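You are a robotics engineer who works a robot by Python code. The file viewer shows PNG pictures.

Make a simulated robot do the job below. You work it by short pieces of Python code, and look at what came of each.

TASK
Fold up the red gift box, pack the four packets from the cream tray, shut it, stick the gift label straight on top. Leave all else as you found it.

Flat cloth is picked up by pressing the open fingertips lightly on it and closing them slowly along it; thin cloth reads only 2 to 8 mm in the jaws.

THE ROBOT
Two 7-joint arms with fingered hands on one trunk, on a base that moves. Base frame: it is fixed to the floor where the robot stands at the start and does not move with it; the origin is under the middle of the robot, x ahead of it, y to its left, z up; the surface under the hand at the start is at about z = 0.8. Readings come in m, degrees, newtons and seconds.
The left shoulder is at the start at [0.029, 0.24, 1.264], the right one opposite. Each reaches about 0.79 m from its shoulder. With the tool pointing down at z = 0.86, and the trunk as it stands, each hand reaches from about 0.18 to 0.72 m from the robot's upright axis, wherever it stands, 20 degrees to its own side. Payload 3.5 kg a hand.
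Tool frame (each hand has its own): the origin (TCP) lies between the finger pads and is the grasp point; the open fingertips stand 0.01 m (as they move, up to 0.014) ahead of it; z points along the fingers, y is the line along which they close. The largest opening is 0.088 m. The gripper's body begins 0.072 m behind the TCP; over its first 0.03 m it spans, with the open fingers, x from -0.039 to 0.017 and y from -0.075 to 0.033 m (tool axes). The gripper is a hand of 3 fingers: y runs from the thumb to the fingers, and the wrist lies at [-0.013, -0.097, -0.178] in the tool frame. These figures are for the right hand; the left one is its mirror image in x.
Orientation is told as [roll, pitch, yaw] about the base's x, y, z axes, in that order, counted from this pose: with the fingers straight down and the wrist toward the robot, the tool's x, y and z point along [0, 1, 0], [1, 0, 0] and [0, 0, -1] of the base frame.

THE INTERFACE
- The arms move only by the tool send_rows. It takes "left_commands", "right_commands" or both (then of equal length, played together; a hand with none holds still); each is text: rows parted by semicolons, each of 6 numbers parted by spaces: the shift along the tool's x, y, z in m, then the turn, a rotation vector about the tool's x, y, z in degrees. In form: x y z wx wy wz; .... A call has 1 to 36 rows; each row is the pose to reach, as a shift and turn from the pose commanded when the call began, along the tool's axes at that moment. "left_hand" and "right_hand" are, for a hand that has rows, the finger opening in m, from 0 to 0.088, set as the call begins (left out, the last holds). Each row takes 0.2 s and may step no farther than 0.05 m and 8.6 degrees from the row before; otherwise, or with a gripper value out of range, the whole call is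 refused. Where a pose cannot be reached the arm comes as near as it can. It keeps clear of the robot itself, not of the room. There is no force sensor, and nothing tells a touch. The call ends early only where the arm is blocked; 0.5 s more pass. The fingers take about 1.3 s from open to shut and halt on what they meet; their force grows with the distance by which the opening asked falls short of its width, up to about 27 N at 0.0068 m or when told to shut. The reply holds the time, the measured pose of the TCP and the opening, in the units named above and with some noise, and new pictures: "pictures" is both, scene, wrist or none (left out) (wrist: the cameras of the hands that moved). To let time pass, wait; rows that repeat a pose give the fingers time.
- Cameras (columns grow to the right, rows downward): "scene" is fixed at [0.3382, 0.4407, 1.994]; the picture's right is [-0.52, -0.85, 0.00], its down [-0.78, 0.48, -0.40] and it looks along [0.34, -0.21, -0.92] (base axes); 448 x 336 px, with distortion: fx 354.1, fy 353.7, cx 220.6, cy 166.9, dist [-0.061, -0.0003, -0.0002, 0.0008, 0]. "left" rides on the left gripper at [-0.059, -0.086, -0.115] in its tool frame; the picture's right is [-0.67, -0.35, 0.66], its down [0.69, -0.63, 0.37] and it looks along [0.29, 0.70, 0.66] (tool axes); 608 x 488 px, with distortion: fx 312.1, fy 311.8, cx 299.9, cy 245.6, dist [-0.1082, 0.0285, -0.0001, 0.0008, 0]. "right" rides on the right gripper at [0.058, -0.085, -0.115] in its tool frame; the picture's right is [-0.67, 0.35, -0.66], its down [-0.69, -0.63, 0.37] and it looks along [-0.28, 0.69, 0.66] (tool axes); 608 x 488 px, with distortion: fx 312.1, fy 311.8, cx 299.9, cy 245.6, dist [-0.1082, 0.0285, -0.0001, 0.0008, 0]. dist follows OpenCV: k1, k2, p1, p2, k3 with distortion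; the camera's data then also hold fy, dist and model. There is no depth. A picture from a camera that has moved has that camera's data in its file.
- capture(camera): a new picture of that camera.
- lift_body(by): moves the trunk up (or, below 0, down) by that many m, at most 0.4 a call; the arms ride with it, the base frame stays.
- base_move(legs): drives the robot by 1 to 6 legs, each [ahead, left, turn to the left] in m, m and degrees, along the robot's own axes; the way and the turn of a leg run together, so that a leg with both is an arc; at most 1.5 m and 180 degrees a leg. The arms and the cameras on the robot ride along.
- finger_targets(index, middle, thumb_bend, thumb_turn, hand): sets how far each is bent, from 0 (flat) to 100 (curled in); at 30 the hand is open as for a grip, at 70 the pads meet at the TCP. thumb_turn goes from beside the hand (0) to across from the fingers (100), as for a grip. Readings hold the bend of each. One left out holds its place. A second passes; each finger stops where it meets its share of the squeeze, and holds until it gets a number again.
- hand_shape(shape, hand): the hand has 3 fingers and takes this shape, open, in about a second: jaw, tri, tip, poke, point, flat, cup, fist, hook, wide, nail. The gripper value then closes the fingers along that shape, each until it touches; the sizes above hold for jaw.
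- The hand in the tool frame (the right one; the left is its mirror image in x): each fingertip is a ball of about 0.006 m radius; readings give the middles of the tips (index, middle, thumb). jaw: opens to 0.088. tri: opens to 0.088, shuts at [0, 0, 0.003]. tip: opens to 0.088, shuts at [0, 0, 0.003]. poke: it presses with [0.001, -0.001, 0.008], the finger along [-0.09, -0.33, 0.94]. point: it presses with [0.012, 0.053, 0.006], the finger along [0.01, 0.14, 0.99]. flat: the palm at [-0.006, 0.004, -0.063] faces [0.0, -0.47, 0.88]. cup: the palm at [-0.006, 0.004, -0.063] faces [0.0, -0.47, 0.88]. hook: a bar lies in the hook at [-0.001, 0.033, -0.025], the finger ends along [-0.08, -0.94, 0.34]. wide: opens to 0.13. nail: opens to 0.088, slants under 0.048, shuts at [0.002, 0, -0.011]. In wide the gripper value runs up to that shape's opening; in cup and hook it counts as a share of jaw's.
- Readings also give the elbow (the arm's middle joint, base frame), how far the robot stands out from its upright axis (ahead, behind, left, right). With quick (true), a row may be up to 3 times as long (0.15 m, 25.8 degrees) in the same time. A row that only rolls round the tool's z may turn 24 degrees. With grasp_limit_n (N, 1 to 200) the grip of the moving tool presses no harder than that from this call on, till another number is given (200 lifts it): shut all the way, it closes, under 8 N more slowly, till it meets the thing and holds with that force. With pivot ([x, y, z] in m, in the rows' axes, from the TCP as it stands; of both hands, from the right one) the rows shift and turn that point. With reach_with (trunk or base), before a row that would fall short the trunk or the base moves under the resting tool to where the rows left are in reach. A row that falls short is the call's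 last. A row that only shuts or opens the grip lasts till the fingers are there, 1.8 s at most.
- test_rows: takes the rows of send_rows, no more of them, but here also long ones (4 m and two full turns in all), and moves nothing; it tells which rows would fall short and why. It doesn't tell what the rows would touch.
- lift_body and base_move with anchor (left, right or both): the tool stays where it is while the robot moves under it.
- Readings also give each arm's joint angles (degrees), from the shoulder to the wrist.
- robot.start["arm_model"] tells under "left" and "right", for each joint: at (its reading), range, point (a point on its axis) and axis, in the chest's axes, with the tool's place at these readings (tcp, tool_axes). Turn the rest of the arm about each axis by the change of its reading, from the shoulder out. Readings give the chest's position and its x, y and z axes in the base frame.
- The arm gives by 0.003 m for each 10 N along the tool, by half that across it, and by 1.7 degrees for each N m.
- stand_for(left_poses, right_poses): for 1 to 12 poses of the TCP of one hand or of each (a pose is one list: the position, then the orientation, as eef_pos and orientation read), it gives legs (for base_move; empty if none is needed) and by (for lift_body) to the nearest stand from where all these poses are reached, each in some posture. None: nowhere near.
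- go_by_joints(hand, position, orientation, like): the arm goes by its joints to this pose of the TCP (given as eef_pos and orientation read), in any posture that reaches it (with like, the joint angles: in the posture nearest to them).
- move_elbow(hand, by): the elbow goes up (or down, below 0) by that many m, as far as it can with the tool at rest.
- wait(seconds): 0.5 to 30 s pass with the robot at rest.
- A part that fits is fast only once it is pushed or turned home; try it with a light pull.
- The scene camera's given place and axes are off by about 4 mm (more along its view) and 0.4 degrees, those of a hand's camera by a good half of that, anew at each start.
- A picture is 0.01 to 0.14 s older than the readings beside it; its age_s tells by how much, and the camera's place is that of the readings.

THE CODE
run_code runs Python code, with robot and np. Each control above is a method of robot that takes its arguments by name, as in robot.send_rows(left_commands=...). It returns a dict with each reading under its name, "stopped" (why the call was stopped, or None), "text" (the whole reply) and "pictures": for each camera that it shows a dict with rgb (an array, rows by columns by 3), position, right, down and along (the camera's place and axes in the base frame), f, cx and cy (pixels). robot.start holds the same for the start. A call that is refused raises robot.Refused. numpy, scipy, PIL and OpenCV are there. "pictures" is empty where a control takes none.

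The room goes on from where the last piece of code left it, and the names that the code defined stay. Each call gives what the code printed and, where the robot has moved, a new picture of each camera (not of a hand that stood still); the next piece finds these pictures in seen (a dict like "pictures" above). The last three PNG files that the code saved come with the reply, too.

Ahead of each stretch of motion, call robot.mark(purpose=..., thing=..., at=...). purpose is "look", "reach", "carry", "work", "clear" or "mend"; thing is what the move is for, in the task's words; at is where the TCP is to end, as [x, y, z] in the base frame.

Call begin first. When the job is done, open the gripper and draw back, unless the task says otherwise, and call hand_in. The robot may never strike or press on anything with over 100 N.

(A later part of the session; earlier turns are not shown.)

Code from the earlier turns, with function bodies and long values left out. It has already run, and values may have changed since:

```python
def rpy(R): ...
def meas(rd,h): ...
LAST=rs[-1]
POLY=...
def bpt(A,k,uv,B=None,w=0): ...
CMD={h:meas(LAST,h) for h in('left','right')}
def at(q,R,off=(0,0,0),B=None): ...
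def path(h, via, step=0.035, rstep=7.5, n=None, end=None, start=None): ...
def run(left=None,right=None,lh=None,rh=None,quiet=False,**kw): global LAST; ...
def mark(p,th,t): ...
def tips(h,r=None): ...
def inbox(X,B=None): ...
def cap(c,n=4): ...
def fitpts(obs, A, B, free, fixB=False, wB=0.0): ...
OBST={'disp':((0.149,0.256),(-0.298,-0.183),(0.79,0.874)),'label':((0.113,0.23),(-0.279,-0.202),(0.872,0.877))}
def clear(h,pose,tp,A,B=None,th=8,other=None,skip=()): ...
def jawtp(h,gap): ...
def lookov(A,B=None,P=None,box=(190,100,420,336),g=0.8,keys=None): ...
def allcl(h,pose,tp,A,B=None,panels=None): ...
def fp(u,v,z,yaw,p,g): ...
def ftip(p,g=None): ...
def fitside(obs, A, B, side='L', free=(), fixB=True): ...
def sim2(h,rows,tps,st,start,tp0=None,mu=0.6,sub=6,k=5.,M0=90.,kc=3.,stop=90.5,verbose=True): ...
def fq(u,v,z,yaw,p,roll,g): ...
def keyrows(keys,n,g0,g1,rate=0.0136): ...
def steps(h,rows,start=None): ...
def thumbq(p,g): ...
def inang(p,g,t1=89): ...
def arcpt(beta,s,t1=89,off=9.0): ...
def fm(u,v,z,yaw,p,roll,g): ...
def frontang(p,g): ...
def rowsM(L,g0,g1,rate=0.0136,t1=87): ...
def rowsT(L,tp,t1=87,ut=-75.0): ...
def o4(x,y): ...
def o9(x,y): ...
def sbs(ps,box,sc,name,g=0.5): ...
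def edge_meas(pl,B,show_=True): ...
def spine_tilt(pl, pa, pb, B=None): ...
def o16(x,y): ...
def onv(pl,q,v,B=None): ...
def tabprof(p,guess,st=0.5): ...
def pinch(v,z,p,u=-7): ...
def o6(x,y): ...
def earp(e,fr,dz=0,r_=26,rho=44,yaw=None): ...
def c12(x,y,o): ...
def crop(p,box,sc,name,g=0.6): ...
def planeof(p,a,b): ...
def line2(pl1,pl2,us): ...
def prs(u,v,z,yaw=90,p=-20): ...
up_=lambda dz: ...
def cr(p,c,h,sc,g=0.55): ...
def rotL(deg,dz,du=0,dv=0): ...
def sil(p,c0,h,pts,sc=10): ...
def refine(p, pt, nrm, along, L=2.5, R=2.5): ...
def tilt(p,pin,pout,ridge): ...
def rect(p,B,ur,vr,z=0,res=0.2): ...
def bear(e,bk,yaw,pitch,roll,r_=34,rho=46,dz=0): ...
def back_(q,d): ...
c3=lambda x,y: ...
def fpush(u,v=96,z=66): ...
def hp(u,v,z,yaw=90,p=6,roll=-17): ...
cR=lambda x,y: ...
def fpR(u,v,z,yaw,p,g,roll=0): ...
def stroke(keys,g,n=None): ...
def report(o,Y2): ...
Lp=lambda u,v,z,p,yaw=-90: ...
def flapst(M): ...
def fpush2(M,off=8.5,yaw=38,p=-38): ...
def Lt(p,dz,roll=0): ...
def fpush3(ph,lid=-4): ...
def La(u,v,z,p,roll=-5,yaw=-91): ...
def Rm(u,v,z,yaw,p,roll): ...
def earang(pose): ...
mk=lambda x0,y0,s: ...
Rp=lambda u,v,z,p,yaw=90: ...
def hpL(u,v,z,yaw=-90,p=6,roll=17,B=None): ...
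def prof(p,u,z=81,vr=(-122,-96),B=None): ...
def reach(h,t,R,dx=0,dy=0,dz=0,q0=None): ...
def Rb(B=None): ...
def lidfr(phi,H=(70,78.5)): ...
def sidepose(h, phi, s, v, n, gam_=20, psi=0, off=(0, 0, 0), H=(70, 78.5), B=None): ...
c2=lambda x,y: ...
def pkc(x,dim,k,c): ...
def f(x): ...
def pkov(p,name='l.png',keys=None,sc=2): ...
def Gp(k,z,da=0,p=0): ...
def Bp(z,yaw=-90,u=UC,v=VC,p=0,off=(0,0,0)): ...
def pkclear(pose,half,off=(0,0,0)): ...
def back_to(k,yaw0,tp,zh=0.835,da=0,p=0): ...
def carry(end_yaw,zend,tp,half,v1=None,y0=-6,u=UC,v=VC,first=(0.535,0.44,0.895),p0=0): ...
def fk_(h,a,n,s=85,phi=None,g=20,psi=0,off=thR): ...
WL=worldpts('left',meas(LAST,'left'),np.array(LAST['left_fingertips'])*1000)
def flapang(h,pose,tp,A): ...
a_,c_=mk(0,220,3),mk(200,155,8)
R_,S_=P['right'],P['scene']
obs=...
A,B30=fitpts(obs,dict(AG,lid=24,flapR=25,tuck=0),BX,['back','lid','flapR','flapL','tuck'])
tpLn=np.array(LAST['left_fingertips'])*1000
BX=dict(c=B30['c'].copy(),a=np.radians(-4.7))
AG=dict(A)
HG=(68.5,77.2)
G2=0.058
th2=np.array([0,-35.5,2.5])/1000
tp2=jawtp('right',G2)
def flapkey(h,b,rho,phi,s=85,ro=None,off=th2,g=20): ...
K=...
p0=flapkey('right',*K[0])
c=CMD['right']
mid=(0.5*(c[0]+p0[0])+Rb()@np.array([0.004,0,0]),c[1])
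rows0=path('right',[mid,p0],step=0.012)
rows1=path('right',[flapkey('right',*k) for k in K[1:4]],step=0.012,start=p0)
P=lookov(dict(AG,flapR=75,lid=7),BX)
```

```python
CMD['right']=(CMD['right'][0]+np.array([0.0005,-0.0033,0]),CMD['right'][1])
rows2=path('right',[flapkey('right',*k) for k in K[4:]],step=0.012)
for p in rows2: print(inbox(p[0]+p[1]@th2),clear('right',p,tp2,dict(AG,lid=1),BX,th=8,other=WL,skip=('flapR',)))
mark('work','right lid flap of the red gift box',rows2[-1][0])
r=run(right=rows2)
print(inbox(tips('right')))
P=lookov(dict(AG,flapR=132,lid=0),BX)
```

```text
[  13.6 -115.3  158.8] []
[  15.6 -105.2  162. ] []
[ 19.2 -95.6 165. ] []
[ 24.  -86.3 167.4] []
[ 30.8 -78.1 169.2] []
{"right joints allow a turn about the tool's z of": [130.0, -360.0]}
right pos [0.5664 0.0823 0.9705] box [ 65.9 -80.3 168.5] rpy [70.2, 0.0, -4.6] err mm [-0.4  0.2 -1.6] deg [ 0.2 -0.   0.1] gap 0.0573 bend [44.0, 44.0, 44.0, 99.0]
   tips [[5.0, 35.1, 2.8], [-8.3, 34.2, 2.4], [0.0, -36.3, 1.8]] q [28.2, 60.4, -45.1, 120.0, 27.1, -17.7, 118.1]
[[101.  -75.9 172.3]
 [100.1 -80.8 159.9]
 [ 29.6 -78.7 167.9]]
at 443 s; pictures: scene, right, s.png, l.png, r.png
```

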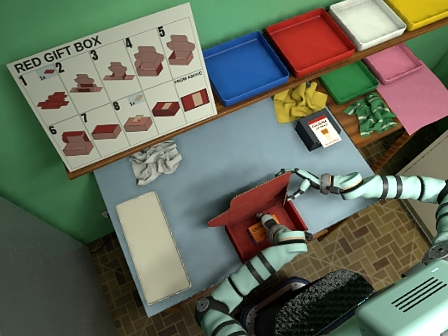

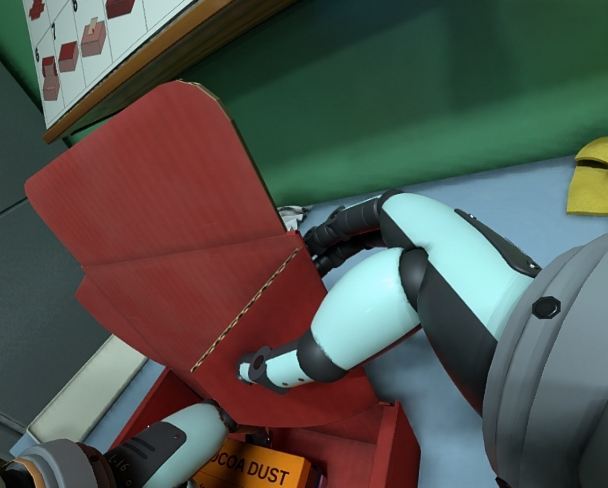

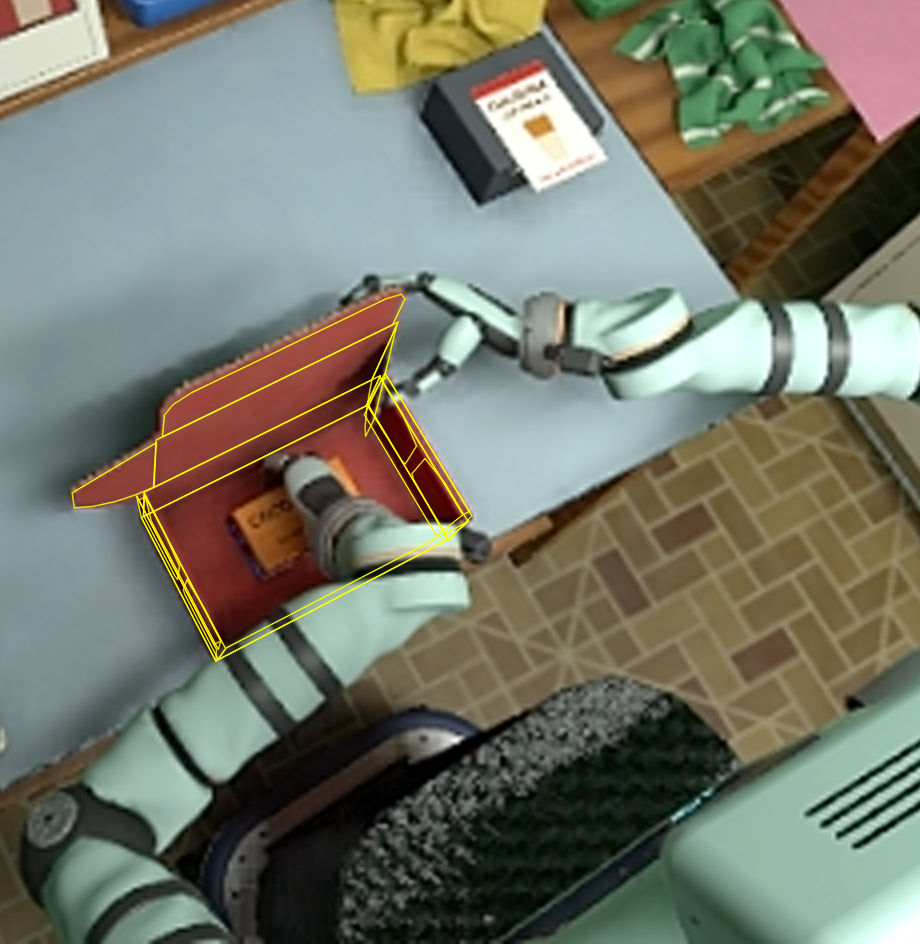

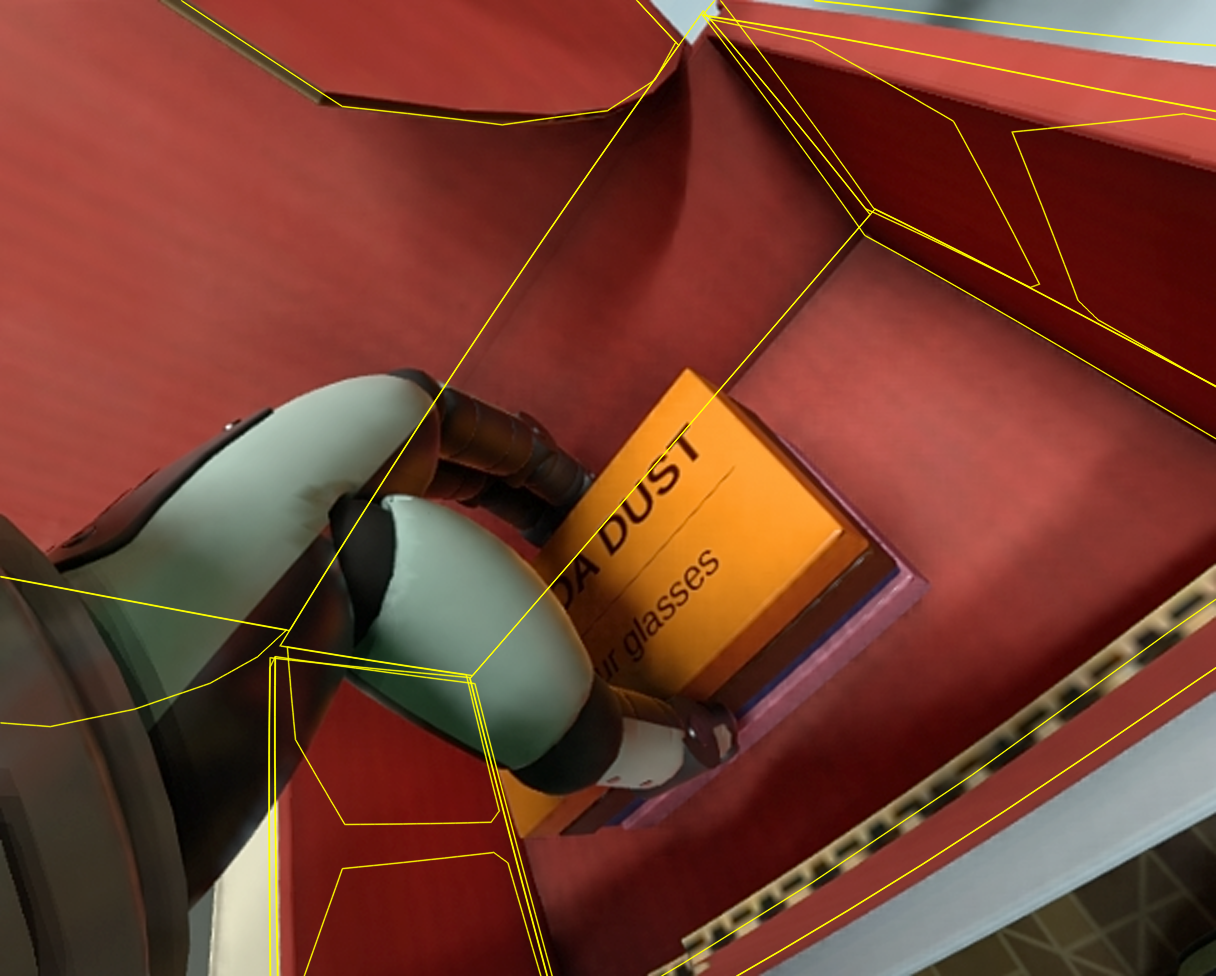

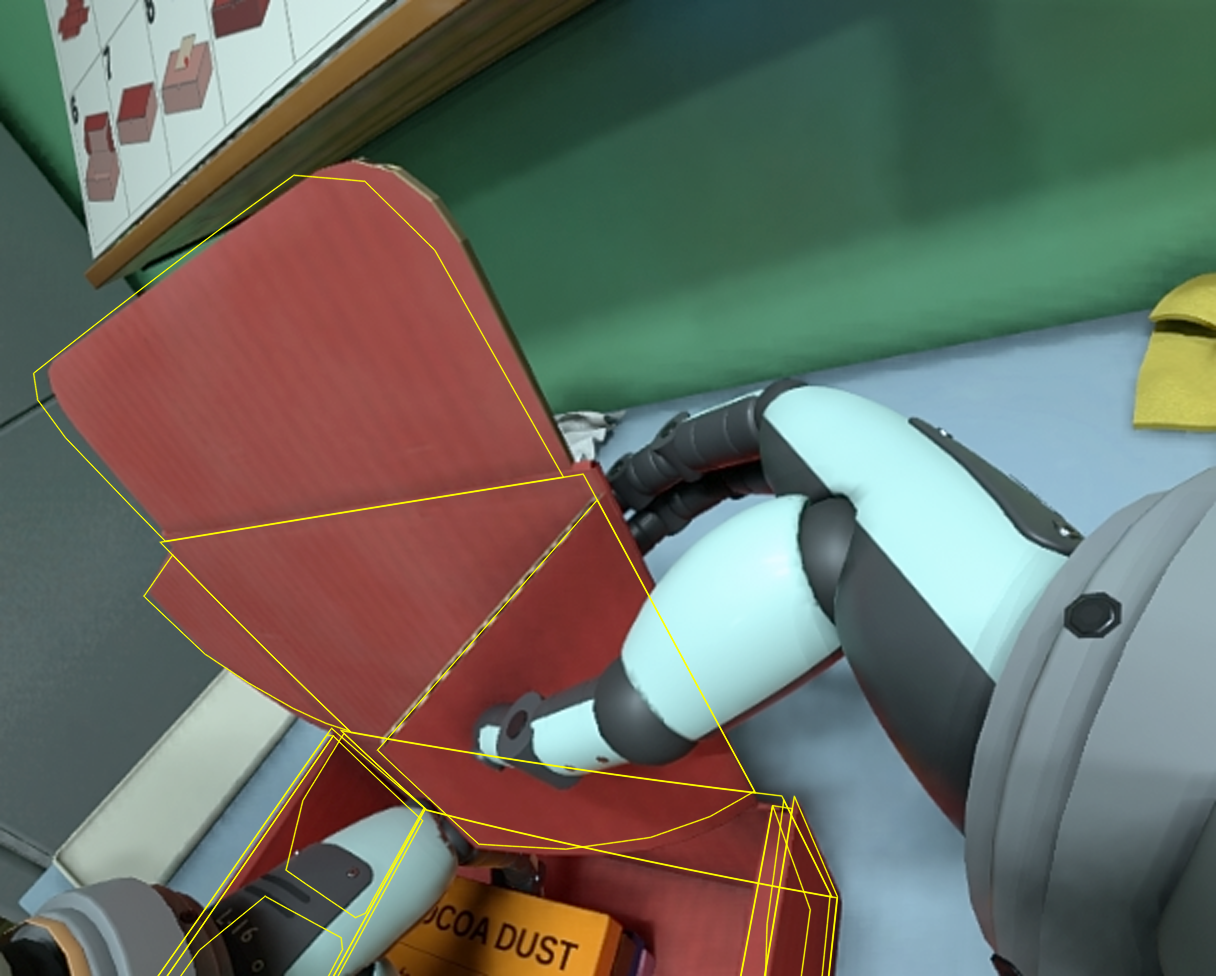

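```python
pinR=sidepose('right',-1,93,68,-1.5,20,0,H=HG)
rows=path('right',[pinR],step=0.0035)
print(len(rows),inbox(pinR[0]))
mark('work','right lid flap of the red gift box',pinR[0])
r=run(right=rows+[pinR],rh=0.0)
print(inbox(tips('right')))
P=lookov(dict(AG,flapR=172,lid=-1),BX)
```

```text
4 [ 68.6 -68.  170.2]
{"right joints allow a turn about the tool's z of": [130.0, -360.0]}
right pos [0.5684 0.0958 0.9715] box [ 66.8 -66.7 169.5] rpy [70.1, 0.8, -4.6] err mm [-1.7  1.4 -0.7] deg [ 0.1 -0.2  0.1] gap 0.0272 bend [69.0, 68.0, 47.0, 100.0]
   tips [[4.7, 6.0, 3.3], [-8.7, 8.3, 3.0], [0.1, -37.5, 2.0]] q [30.9, 59.0, -47.1, 119.6, 25.8, -20.1, 121.7]
[[ 72.8 -62.  172.7]
 [ 74.9 -66.8 160.2]
 [ 29.3 -64.9 169.4]]
at 446 s; pictures: scene, right, s.png, l.png, r.png
```

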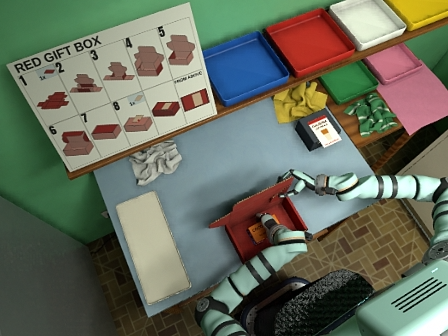

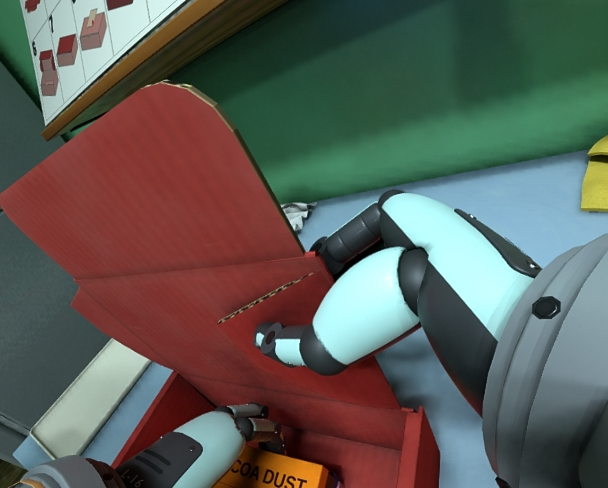

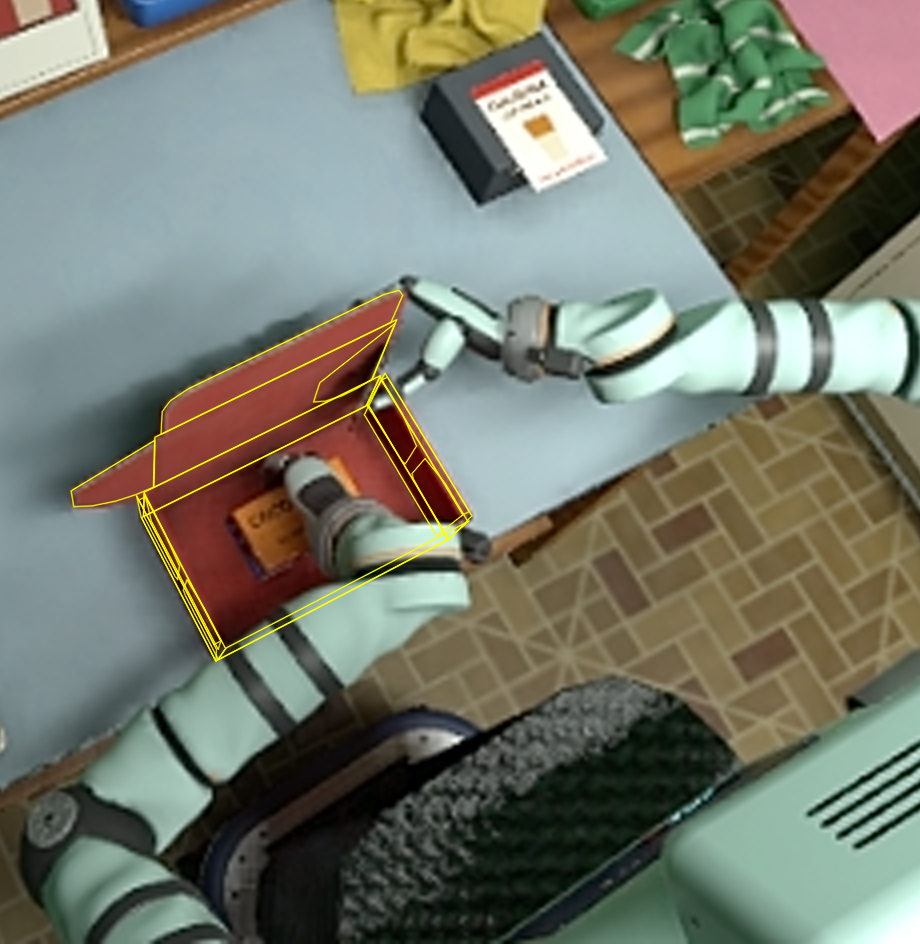

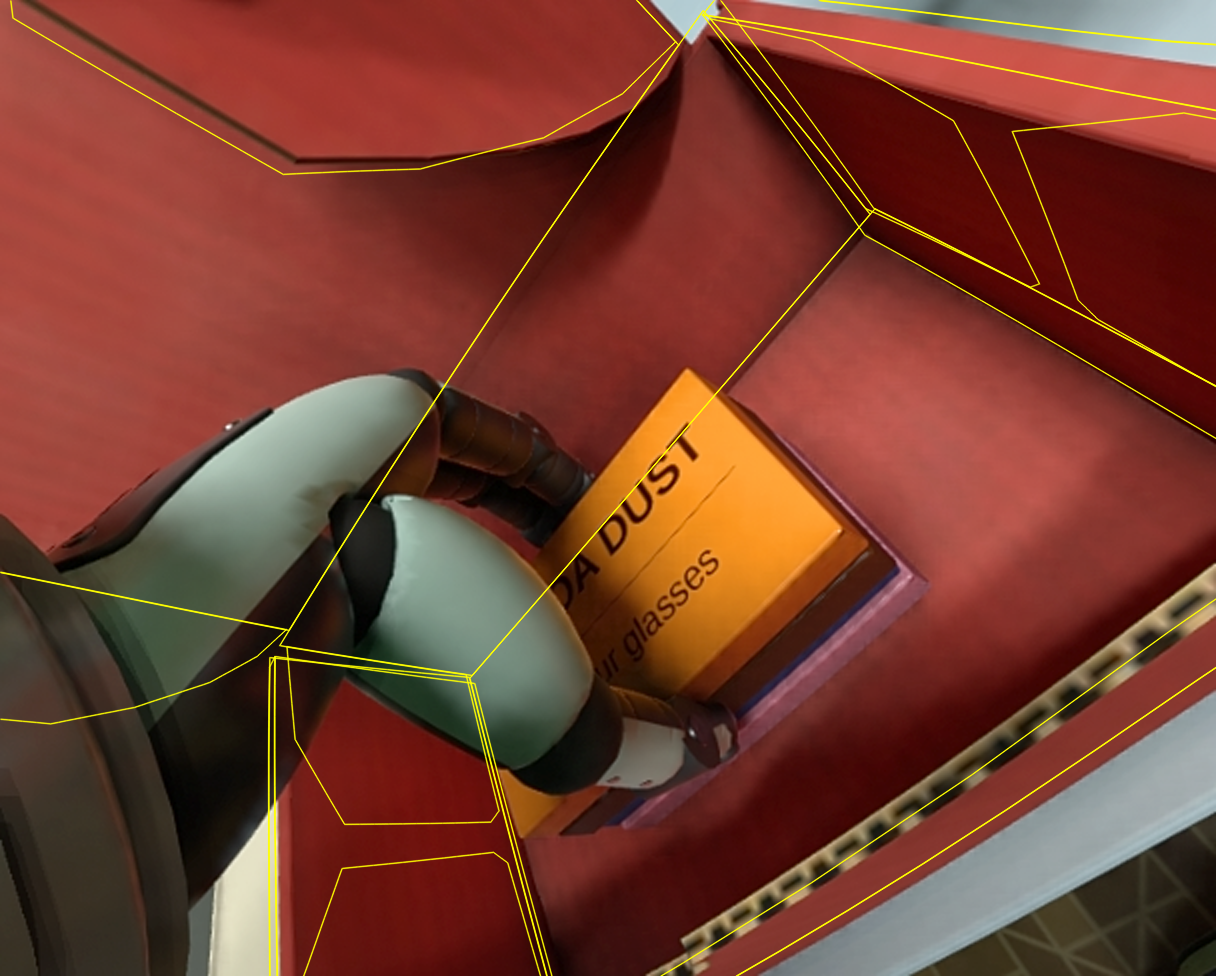

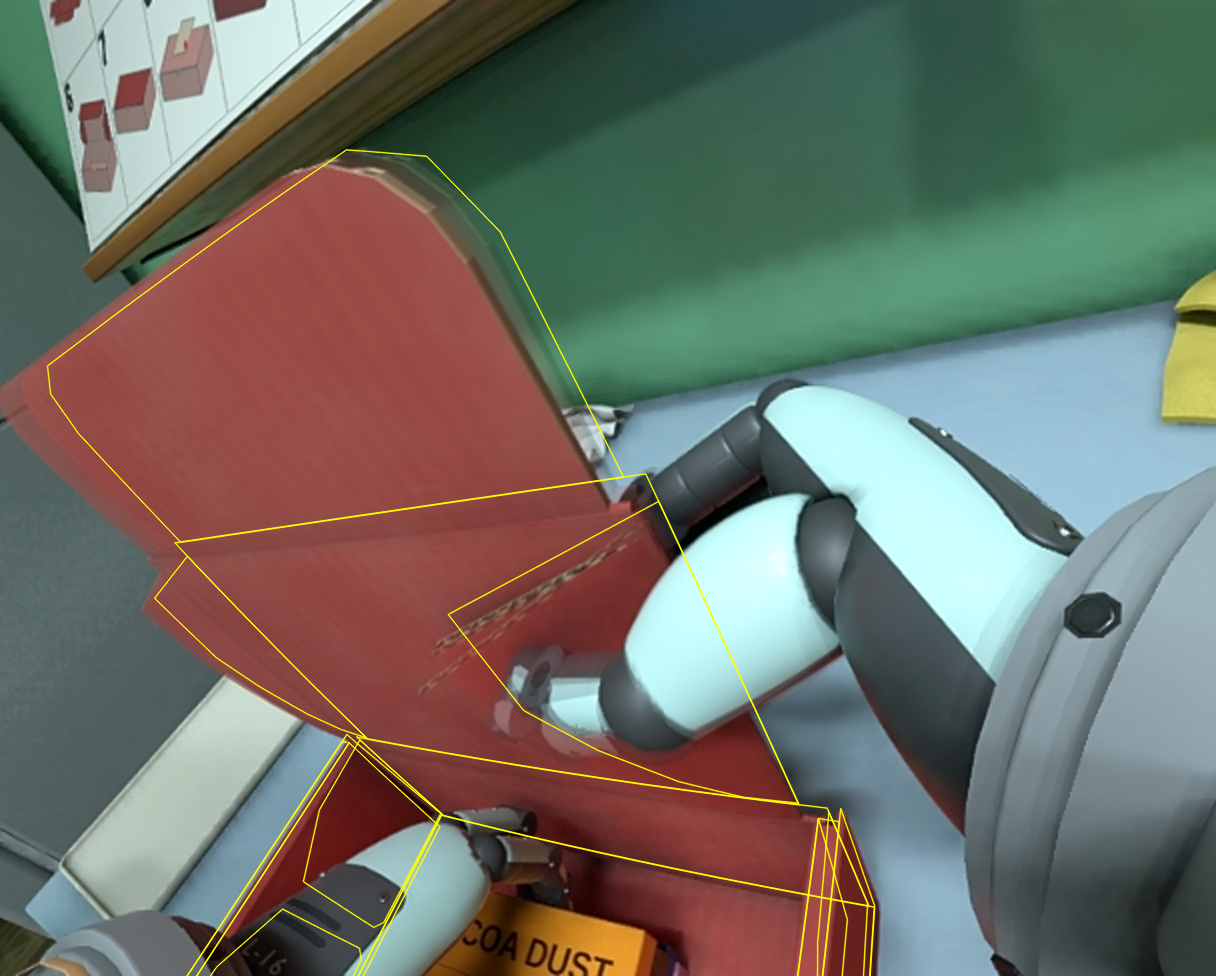

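```python
r=robot.capture(camera='right');print({k:r[k] for k in r if k in('clock','right_finger_gap','right_bend','right_fingertips','right_eef_pos')}, list(r)[:8])
P=lookov(dict(AG,flapR=172,lid=0),BX)
```

```text
{} ['stopped', 'text', 'taken', 'pictures']
at 446 s; pictures: s.png, l.png, r.png
```

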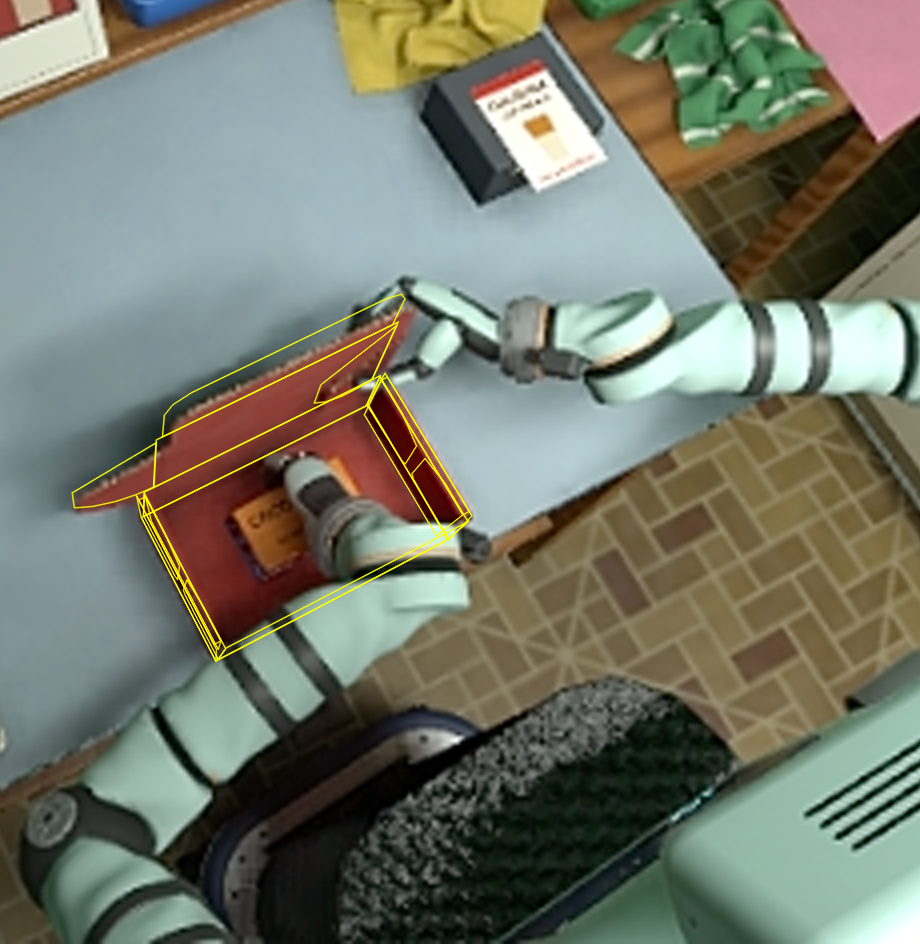

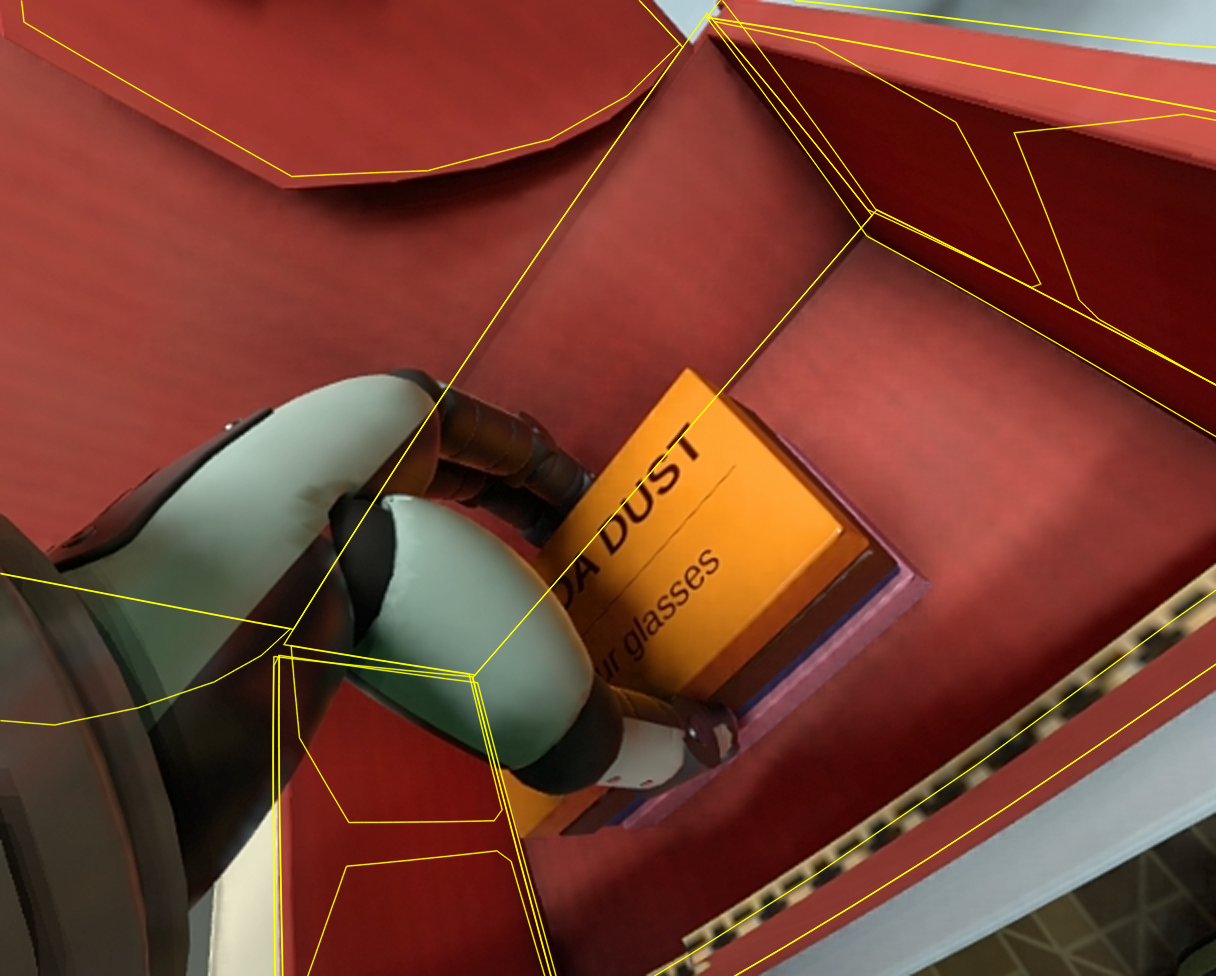

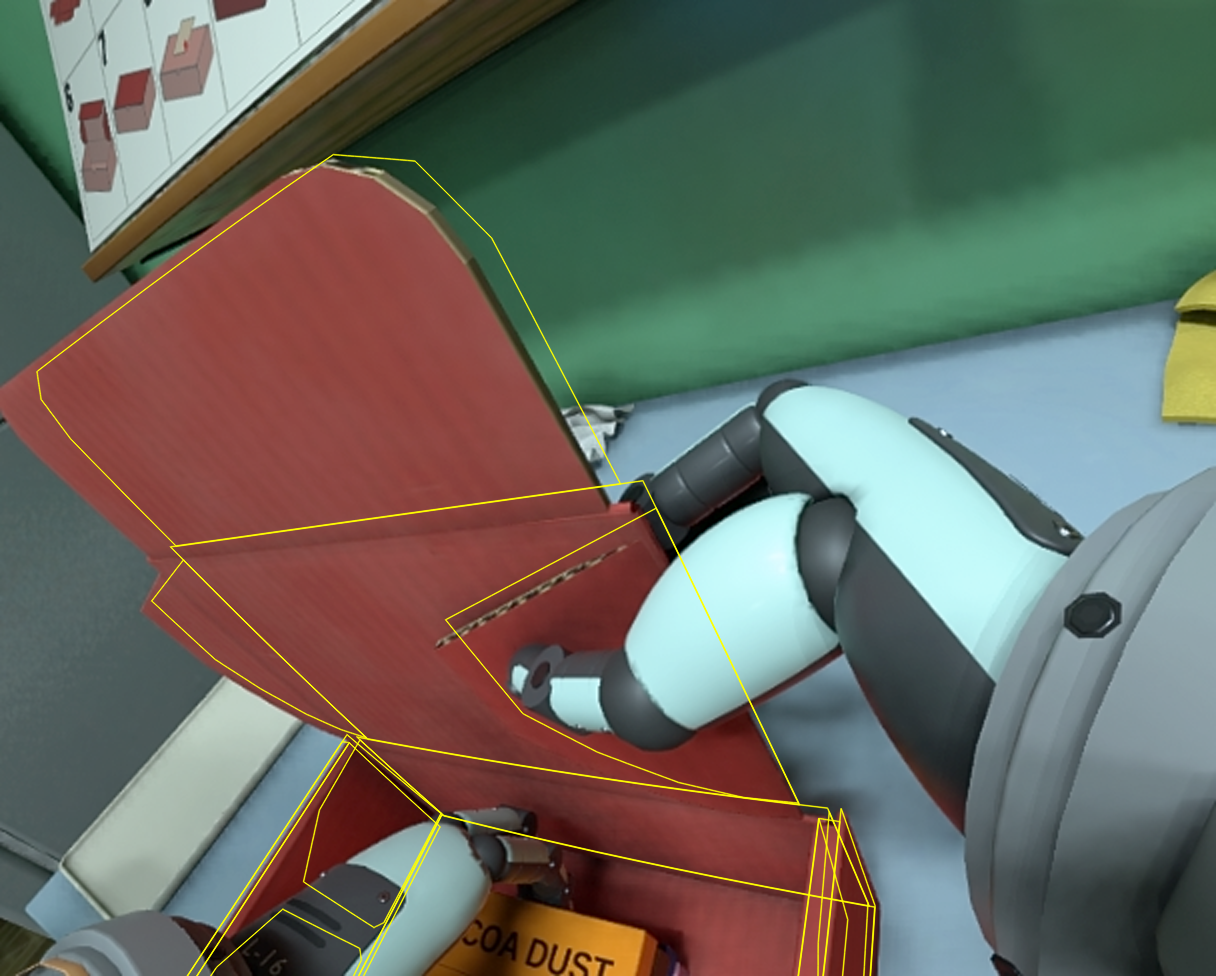

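```python
cR=CMD['right'];cL=CMD['left']
mark('clear','orange packet',cL[0])
r=run(left=[(cL[0]+[0,0,0.003],cL[1])],right=[(cR[0]+[0,0,-0.0025],cR[1])],lh=0.068)
print(inbox(tips('right')),inbox(tips('left')))
P={c:cap(c,6) for c in('scene','left','right')}
crop(P['right'],(0,60,480,488),2.3,'a.png',0.7)
crop(P['scene'],(200,155,330,275),8,'c.png',0.9)
```

```text
{"left joints allow a turn about the tool's z of": [180.0, -40.0], "right joints allow a turn about the tool's z of": [130.0, -360.0]}
left pos [0.5077 0.1673 0.8416] box [ 0.4 -0.4 39.6] rpy [5.9, -0.1, -4.1] err mm [-0.6 -2.4  0.1] deg [-0.1 -0.1 -0.2] gap 0.069 bend [39.0, 39.0, 38.0, 99.0]
   tips [[-5.0, 40.0, 2.7], [8.8, 40.9, 4.1], [0.1, -40.7, 2.9]] q [45.6, 16.7, -65.2, 107.9, 49.4, -124.0, 115.2]
right pos [0.5706 0.0951 0.972 ] box [ 69.  -67.2 170. ] rpy [70.1, 0.7, -4.7] err mm [0.5 0.7 2.3] deg [ 0.1 -0.3 -0. ] gap 0.0 bend [73.0, 73.0, 60.0, 100.0]
   tips [[3.5, -5.1, 1.5], [-8.7, -4.2, 0.3], [-0.2, -20.4, 2.6]] q [30.9, 58.9, -47.2, 119.3, 25.7, -19.8, 121.5]
[[ 63.9 -64.6 172.8]
 [ 64.7 -69.9 161.8]
 [ 48.6 -64.9 169.2]] [[ 40.5  -4.7  36.5]
 [ 41.2   9.2  36.5]
 [-40.3  -0.5  36.7]]
at 447 s; pictures: scene, right, left, a.png, c.png
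```

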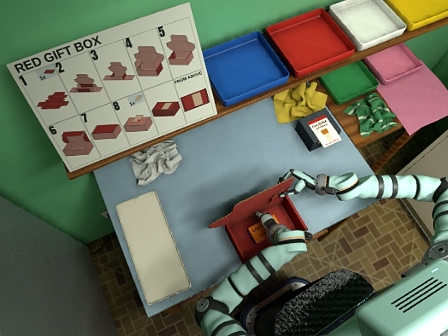

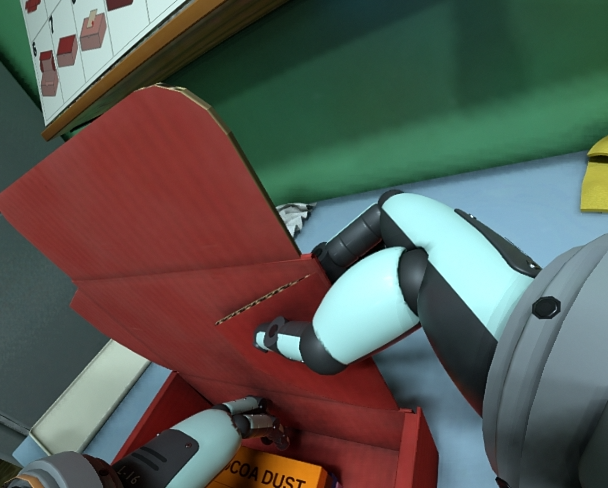

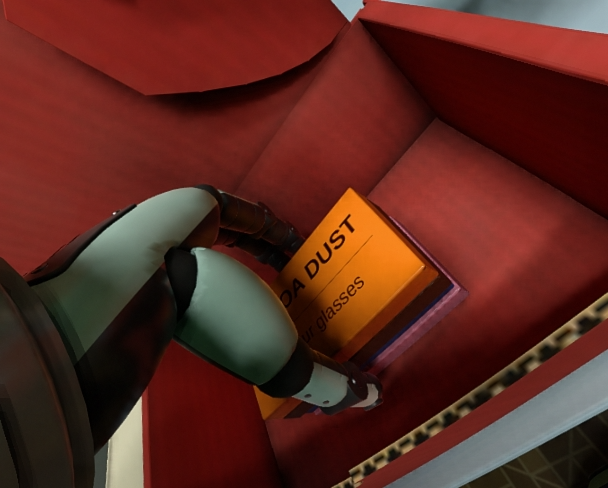

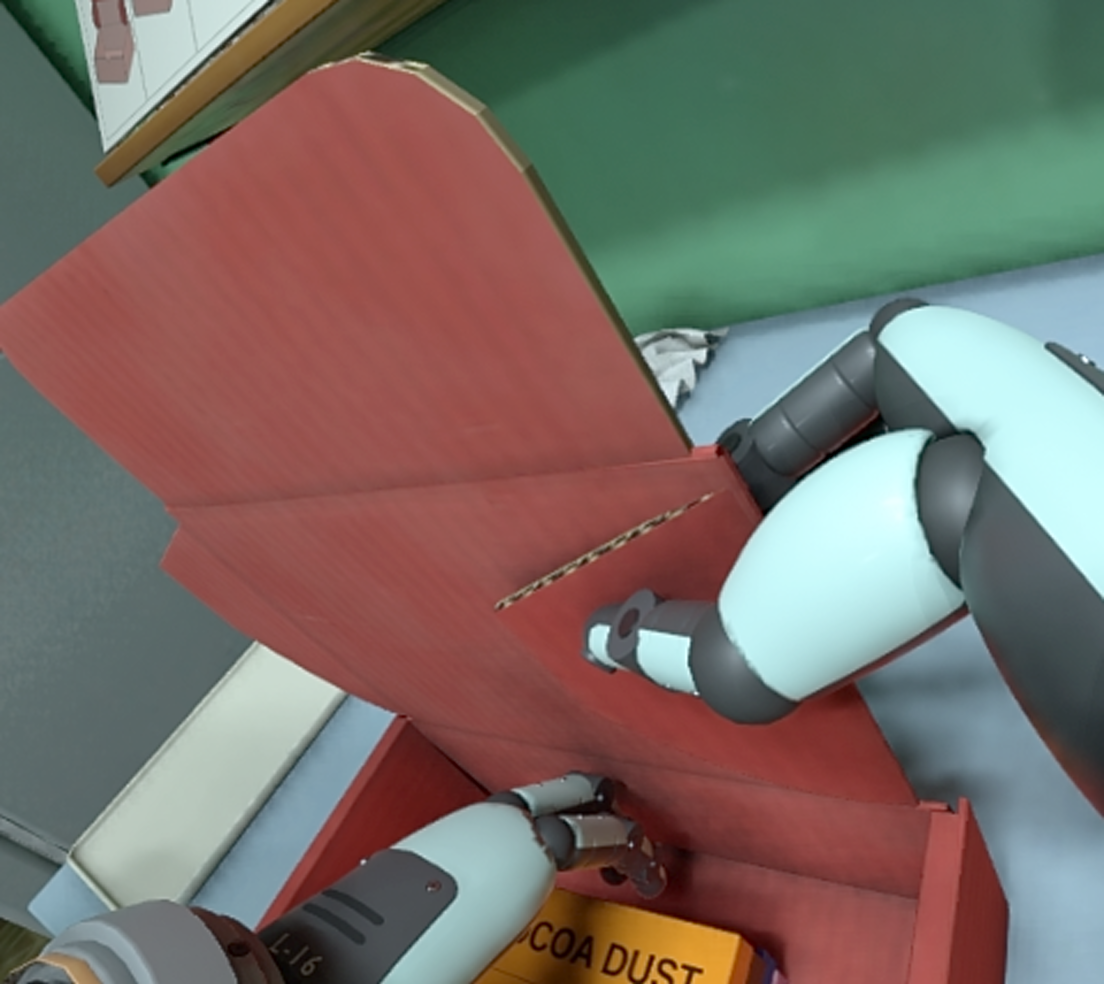

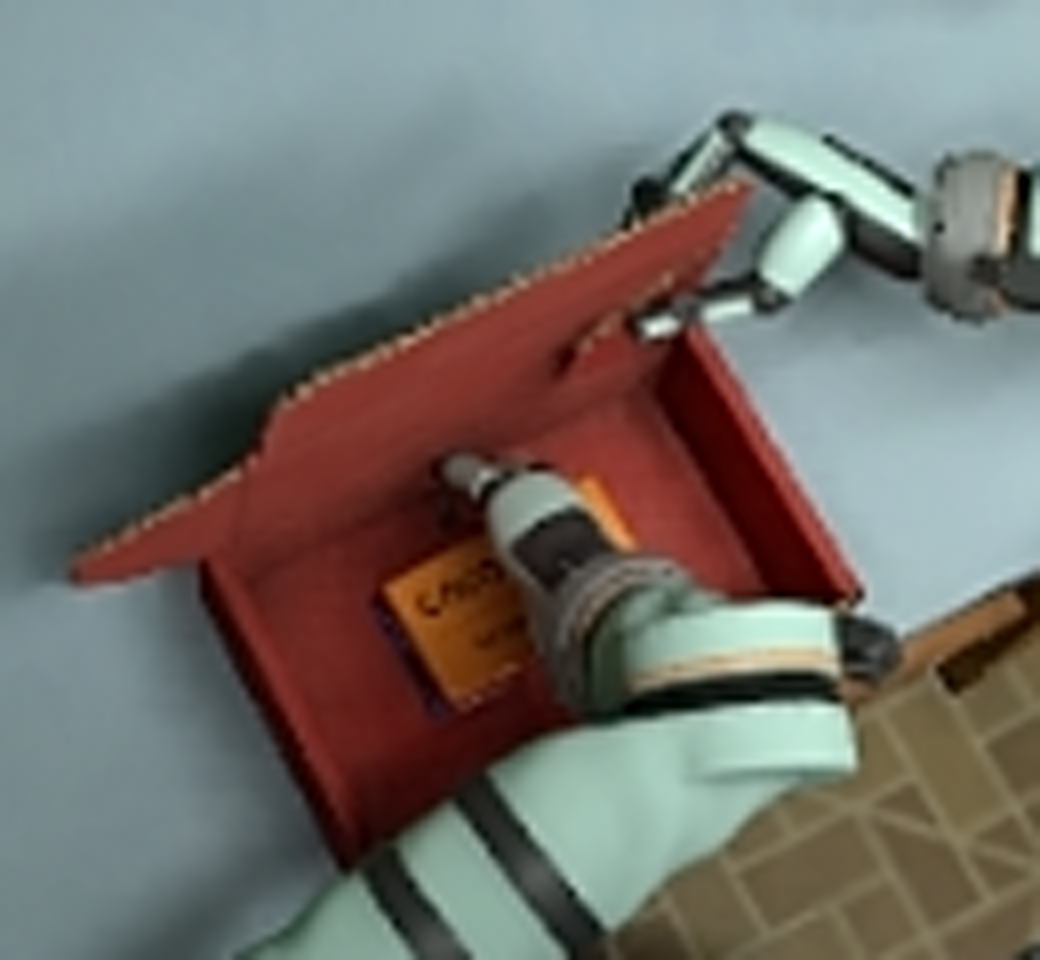

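```python
import inspect
AG.update(lid=4,flapR=172,back=89.5,front=89,flapL=0,tuck=0)
P=lookov(AG)
print(POLY); print(OBST)
```

```text
{'base': [(-67.5, -112.5), (67.5, -112.5), (67.5, 112.5), (-67.5, 112.5)], 'front': [(-146, -110.5), (-67.5, -110.5), (-67.5, 110.5), (-146, 110.5)], 'back': [(146, -110.5), (67.5, -110.5), (67.5, 110.5), (146, 110.5)], 'lid': [(146, -102), (274, -102), (274, 102), (146, 102)], 'tuck': [(274, -97), (325, -97), (340, -91), (347, -77), (347, 77), (340, 91), (325, 97), (274, 97)], 'ebL': [(70.5, 110.5), (70.5, 169), (75, 173), (127, 173), (141, 146), (143.5, 110.5)], 'efL': [(-70.5, 110.5), (-70.5, 169), (-75, 173), (-127, 173), (-141, 146), (-143.5, 110.5)], 'flapL': [(147, 102), (151, 118), (161, 136), (180, 156), (202, 171), (245, 171), (267, 102)], 'outL': [(-68, 112.5), (68, 112.5), (68, 192), (-68, 192)], 'spL': [(-64, 192), (64, 192), (64, 198), (-64, 198)], 'inL': [(-64, 198), (64, 198), (60.5, 275), (-60.5, 275)], 'ebR': [(70.5, -110.5), (70.5, -169), (75, -173), (127, -173), (141, -146), (143.5, -110.5)], 'efR': [(-70.5, -110.5), (-70.5, -169), (-75, -173), (-127, -173), (-141, -146), (-143.5, -110.5)], 'flapR': [(147, -102), (151, -118), (161, -136), (180, -156), (202, -171), (245, -171), (267, -102)], 'outR': [(-68, -112.5), (68, -112.5), (68, -192), (-68, -192)], 'spR': [(-64, -192), (64, -192), (64, -198), (-64, -198)], 'inR': [(-64, -198), (64, -198), (60.5, -275), (-60.5, -275)]}
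{'disp': ((0.149, 0.256), (-0.298, -0.183), (0.79, 0.874)), 'label': ((0.113, 0.23), (-0.279, -0.202), (0.872, 0.877))}
at 447 s; pictures: s.png, l.png, r.png
```

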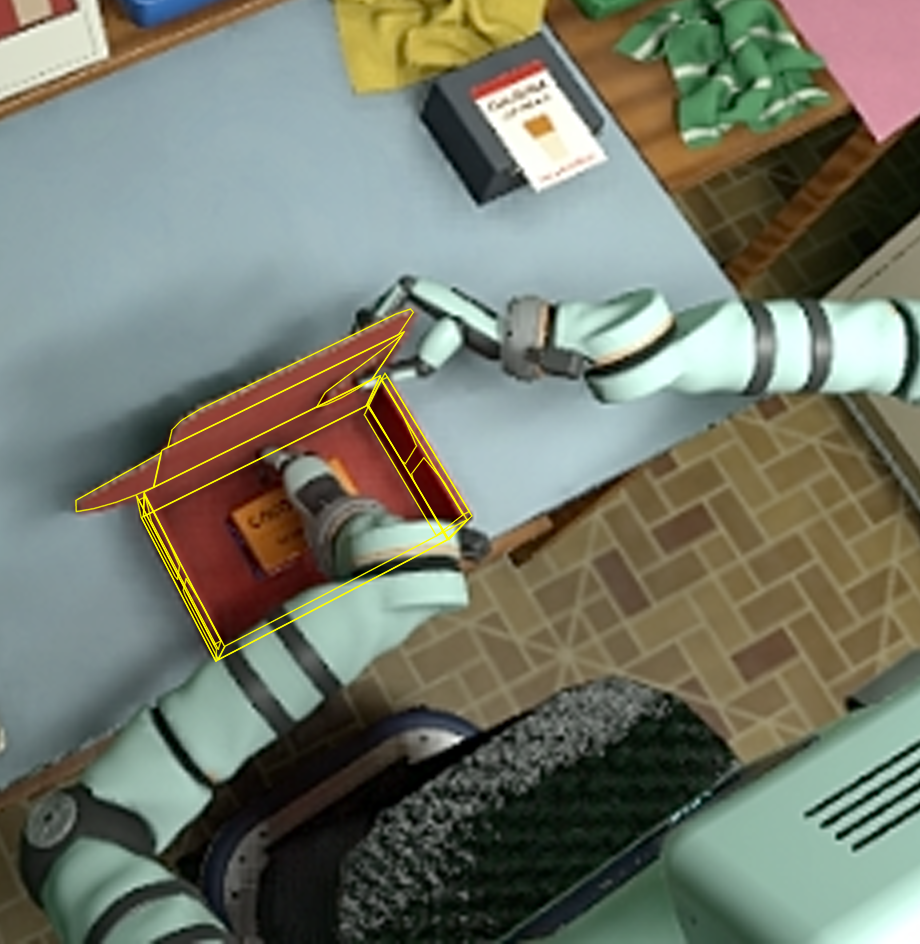

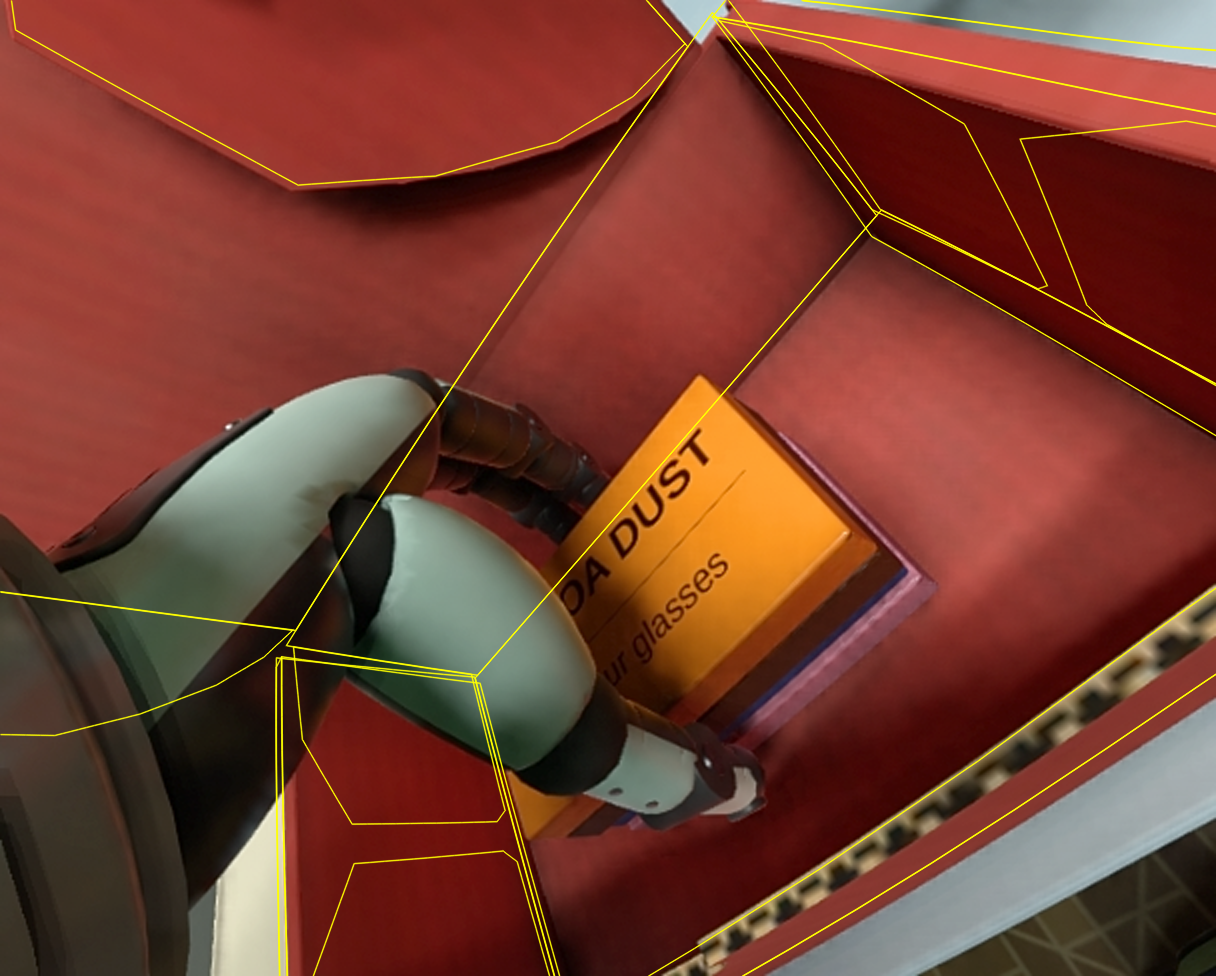

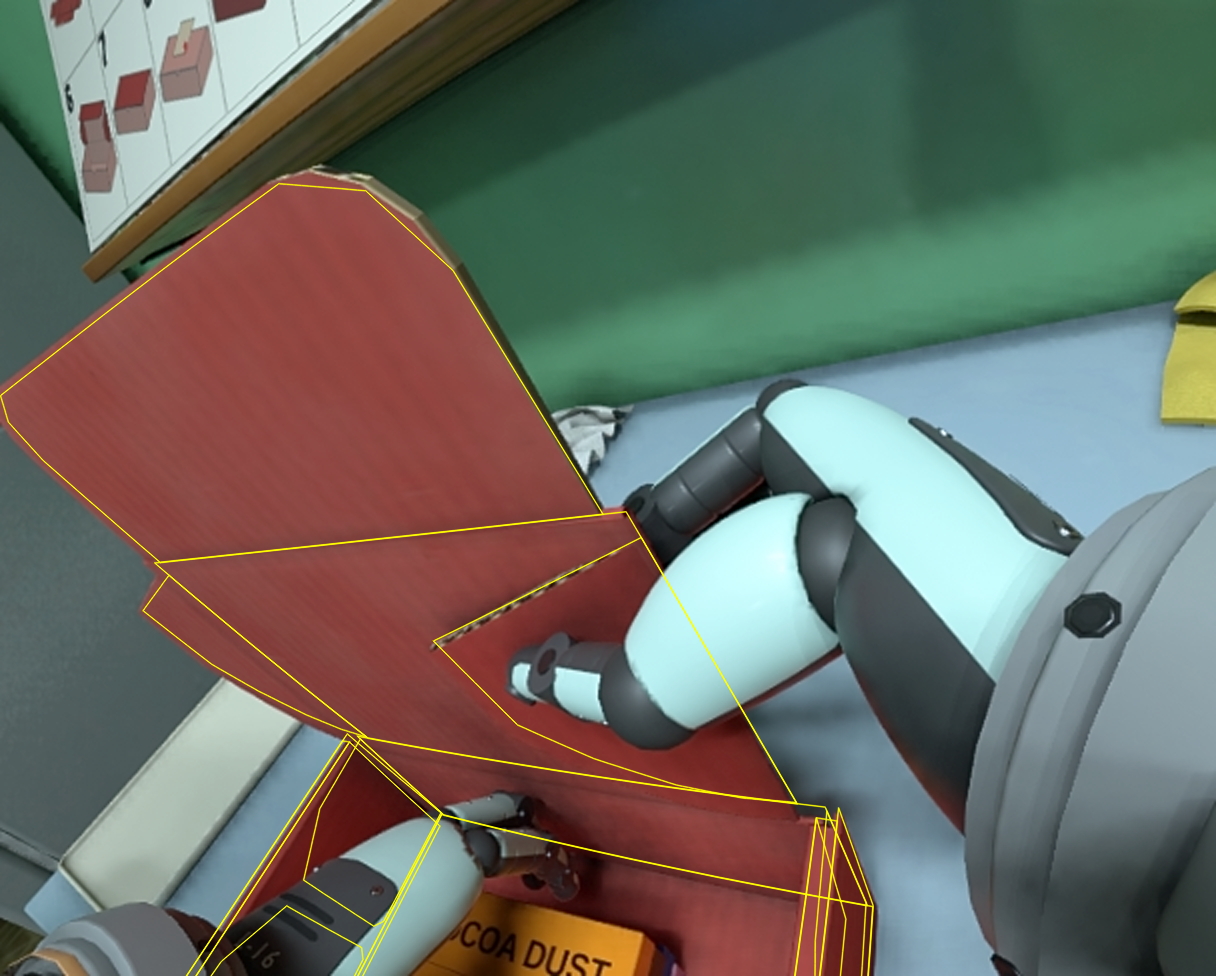

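```python
tpL=np.array(LAST['left_fingertips'])*1000
thL=(0,-0.0407,0.0029)
keys=[(-3,55),(15,55),(30,54),(45,53),(60,51),(75,49),(90,47),(98,43)]
for b,r in keys:
    p=flapkey('left',b,r,4,off=thL)
    A=dict(AG,flapL=max(b,0))
    print(b,inbox(p[0]),np.round(rpy(p[1]),1),clear('left',p,tpL,A,th=10))
```

```text
-3 [113.4 159.3 166.5] [-70.   -4.   -4.7] [(1, 'thumb', 'flapL', (231, 157, -10))]
15 [ 96.1 159.8 165.3] [-70.   -4.   -4.7] [(-2, 'thumb', 'flapL', (231, 157, -7))]
30 [ 82.6 155.2 164.4] [-70.   -4.   -4.7] [(-2, 'thumb', 'flapL', (231, 156, -7))]
45 [ 71.  147.5 163.6] [-70.   -4.   -4.7] [(-2, 'thumb', 'flapL', (231, 155, -7))]
60 [ 62.8 136.7 163. ] [-70.   -4.   -4.7] [(-2, 'thumb', 'flapL', (230, 153, -7))]
75 [ 57.8 124.7 162.7] [-70.   -4.   -4.7] [(-2, 'thumb', 'flapL', (230, 151, -7))]
90 [ 56.2 112.2 162.5] [-70.   -4.   -4.7] [(-1, 'thumb', 'flapL', (230, 149, -8))]
98 [ 59.6 106.2 162.8] [-70.   -4.   -4.7] [(-1, 'thumb', 'flapL', (230, 145, -8))]
at 447 s; pictures: none, as the robot has not moved
```

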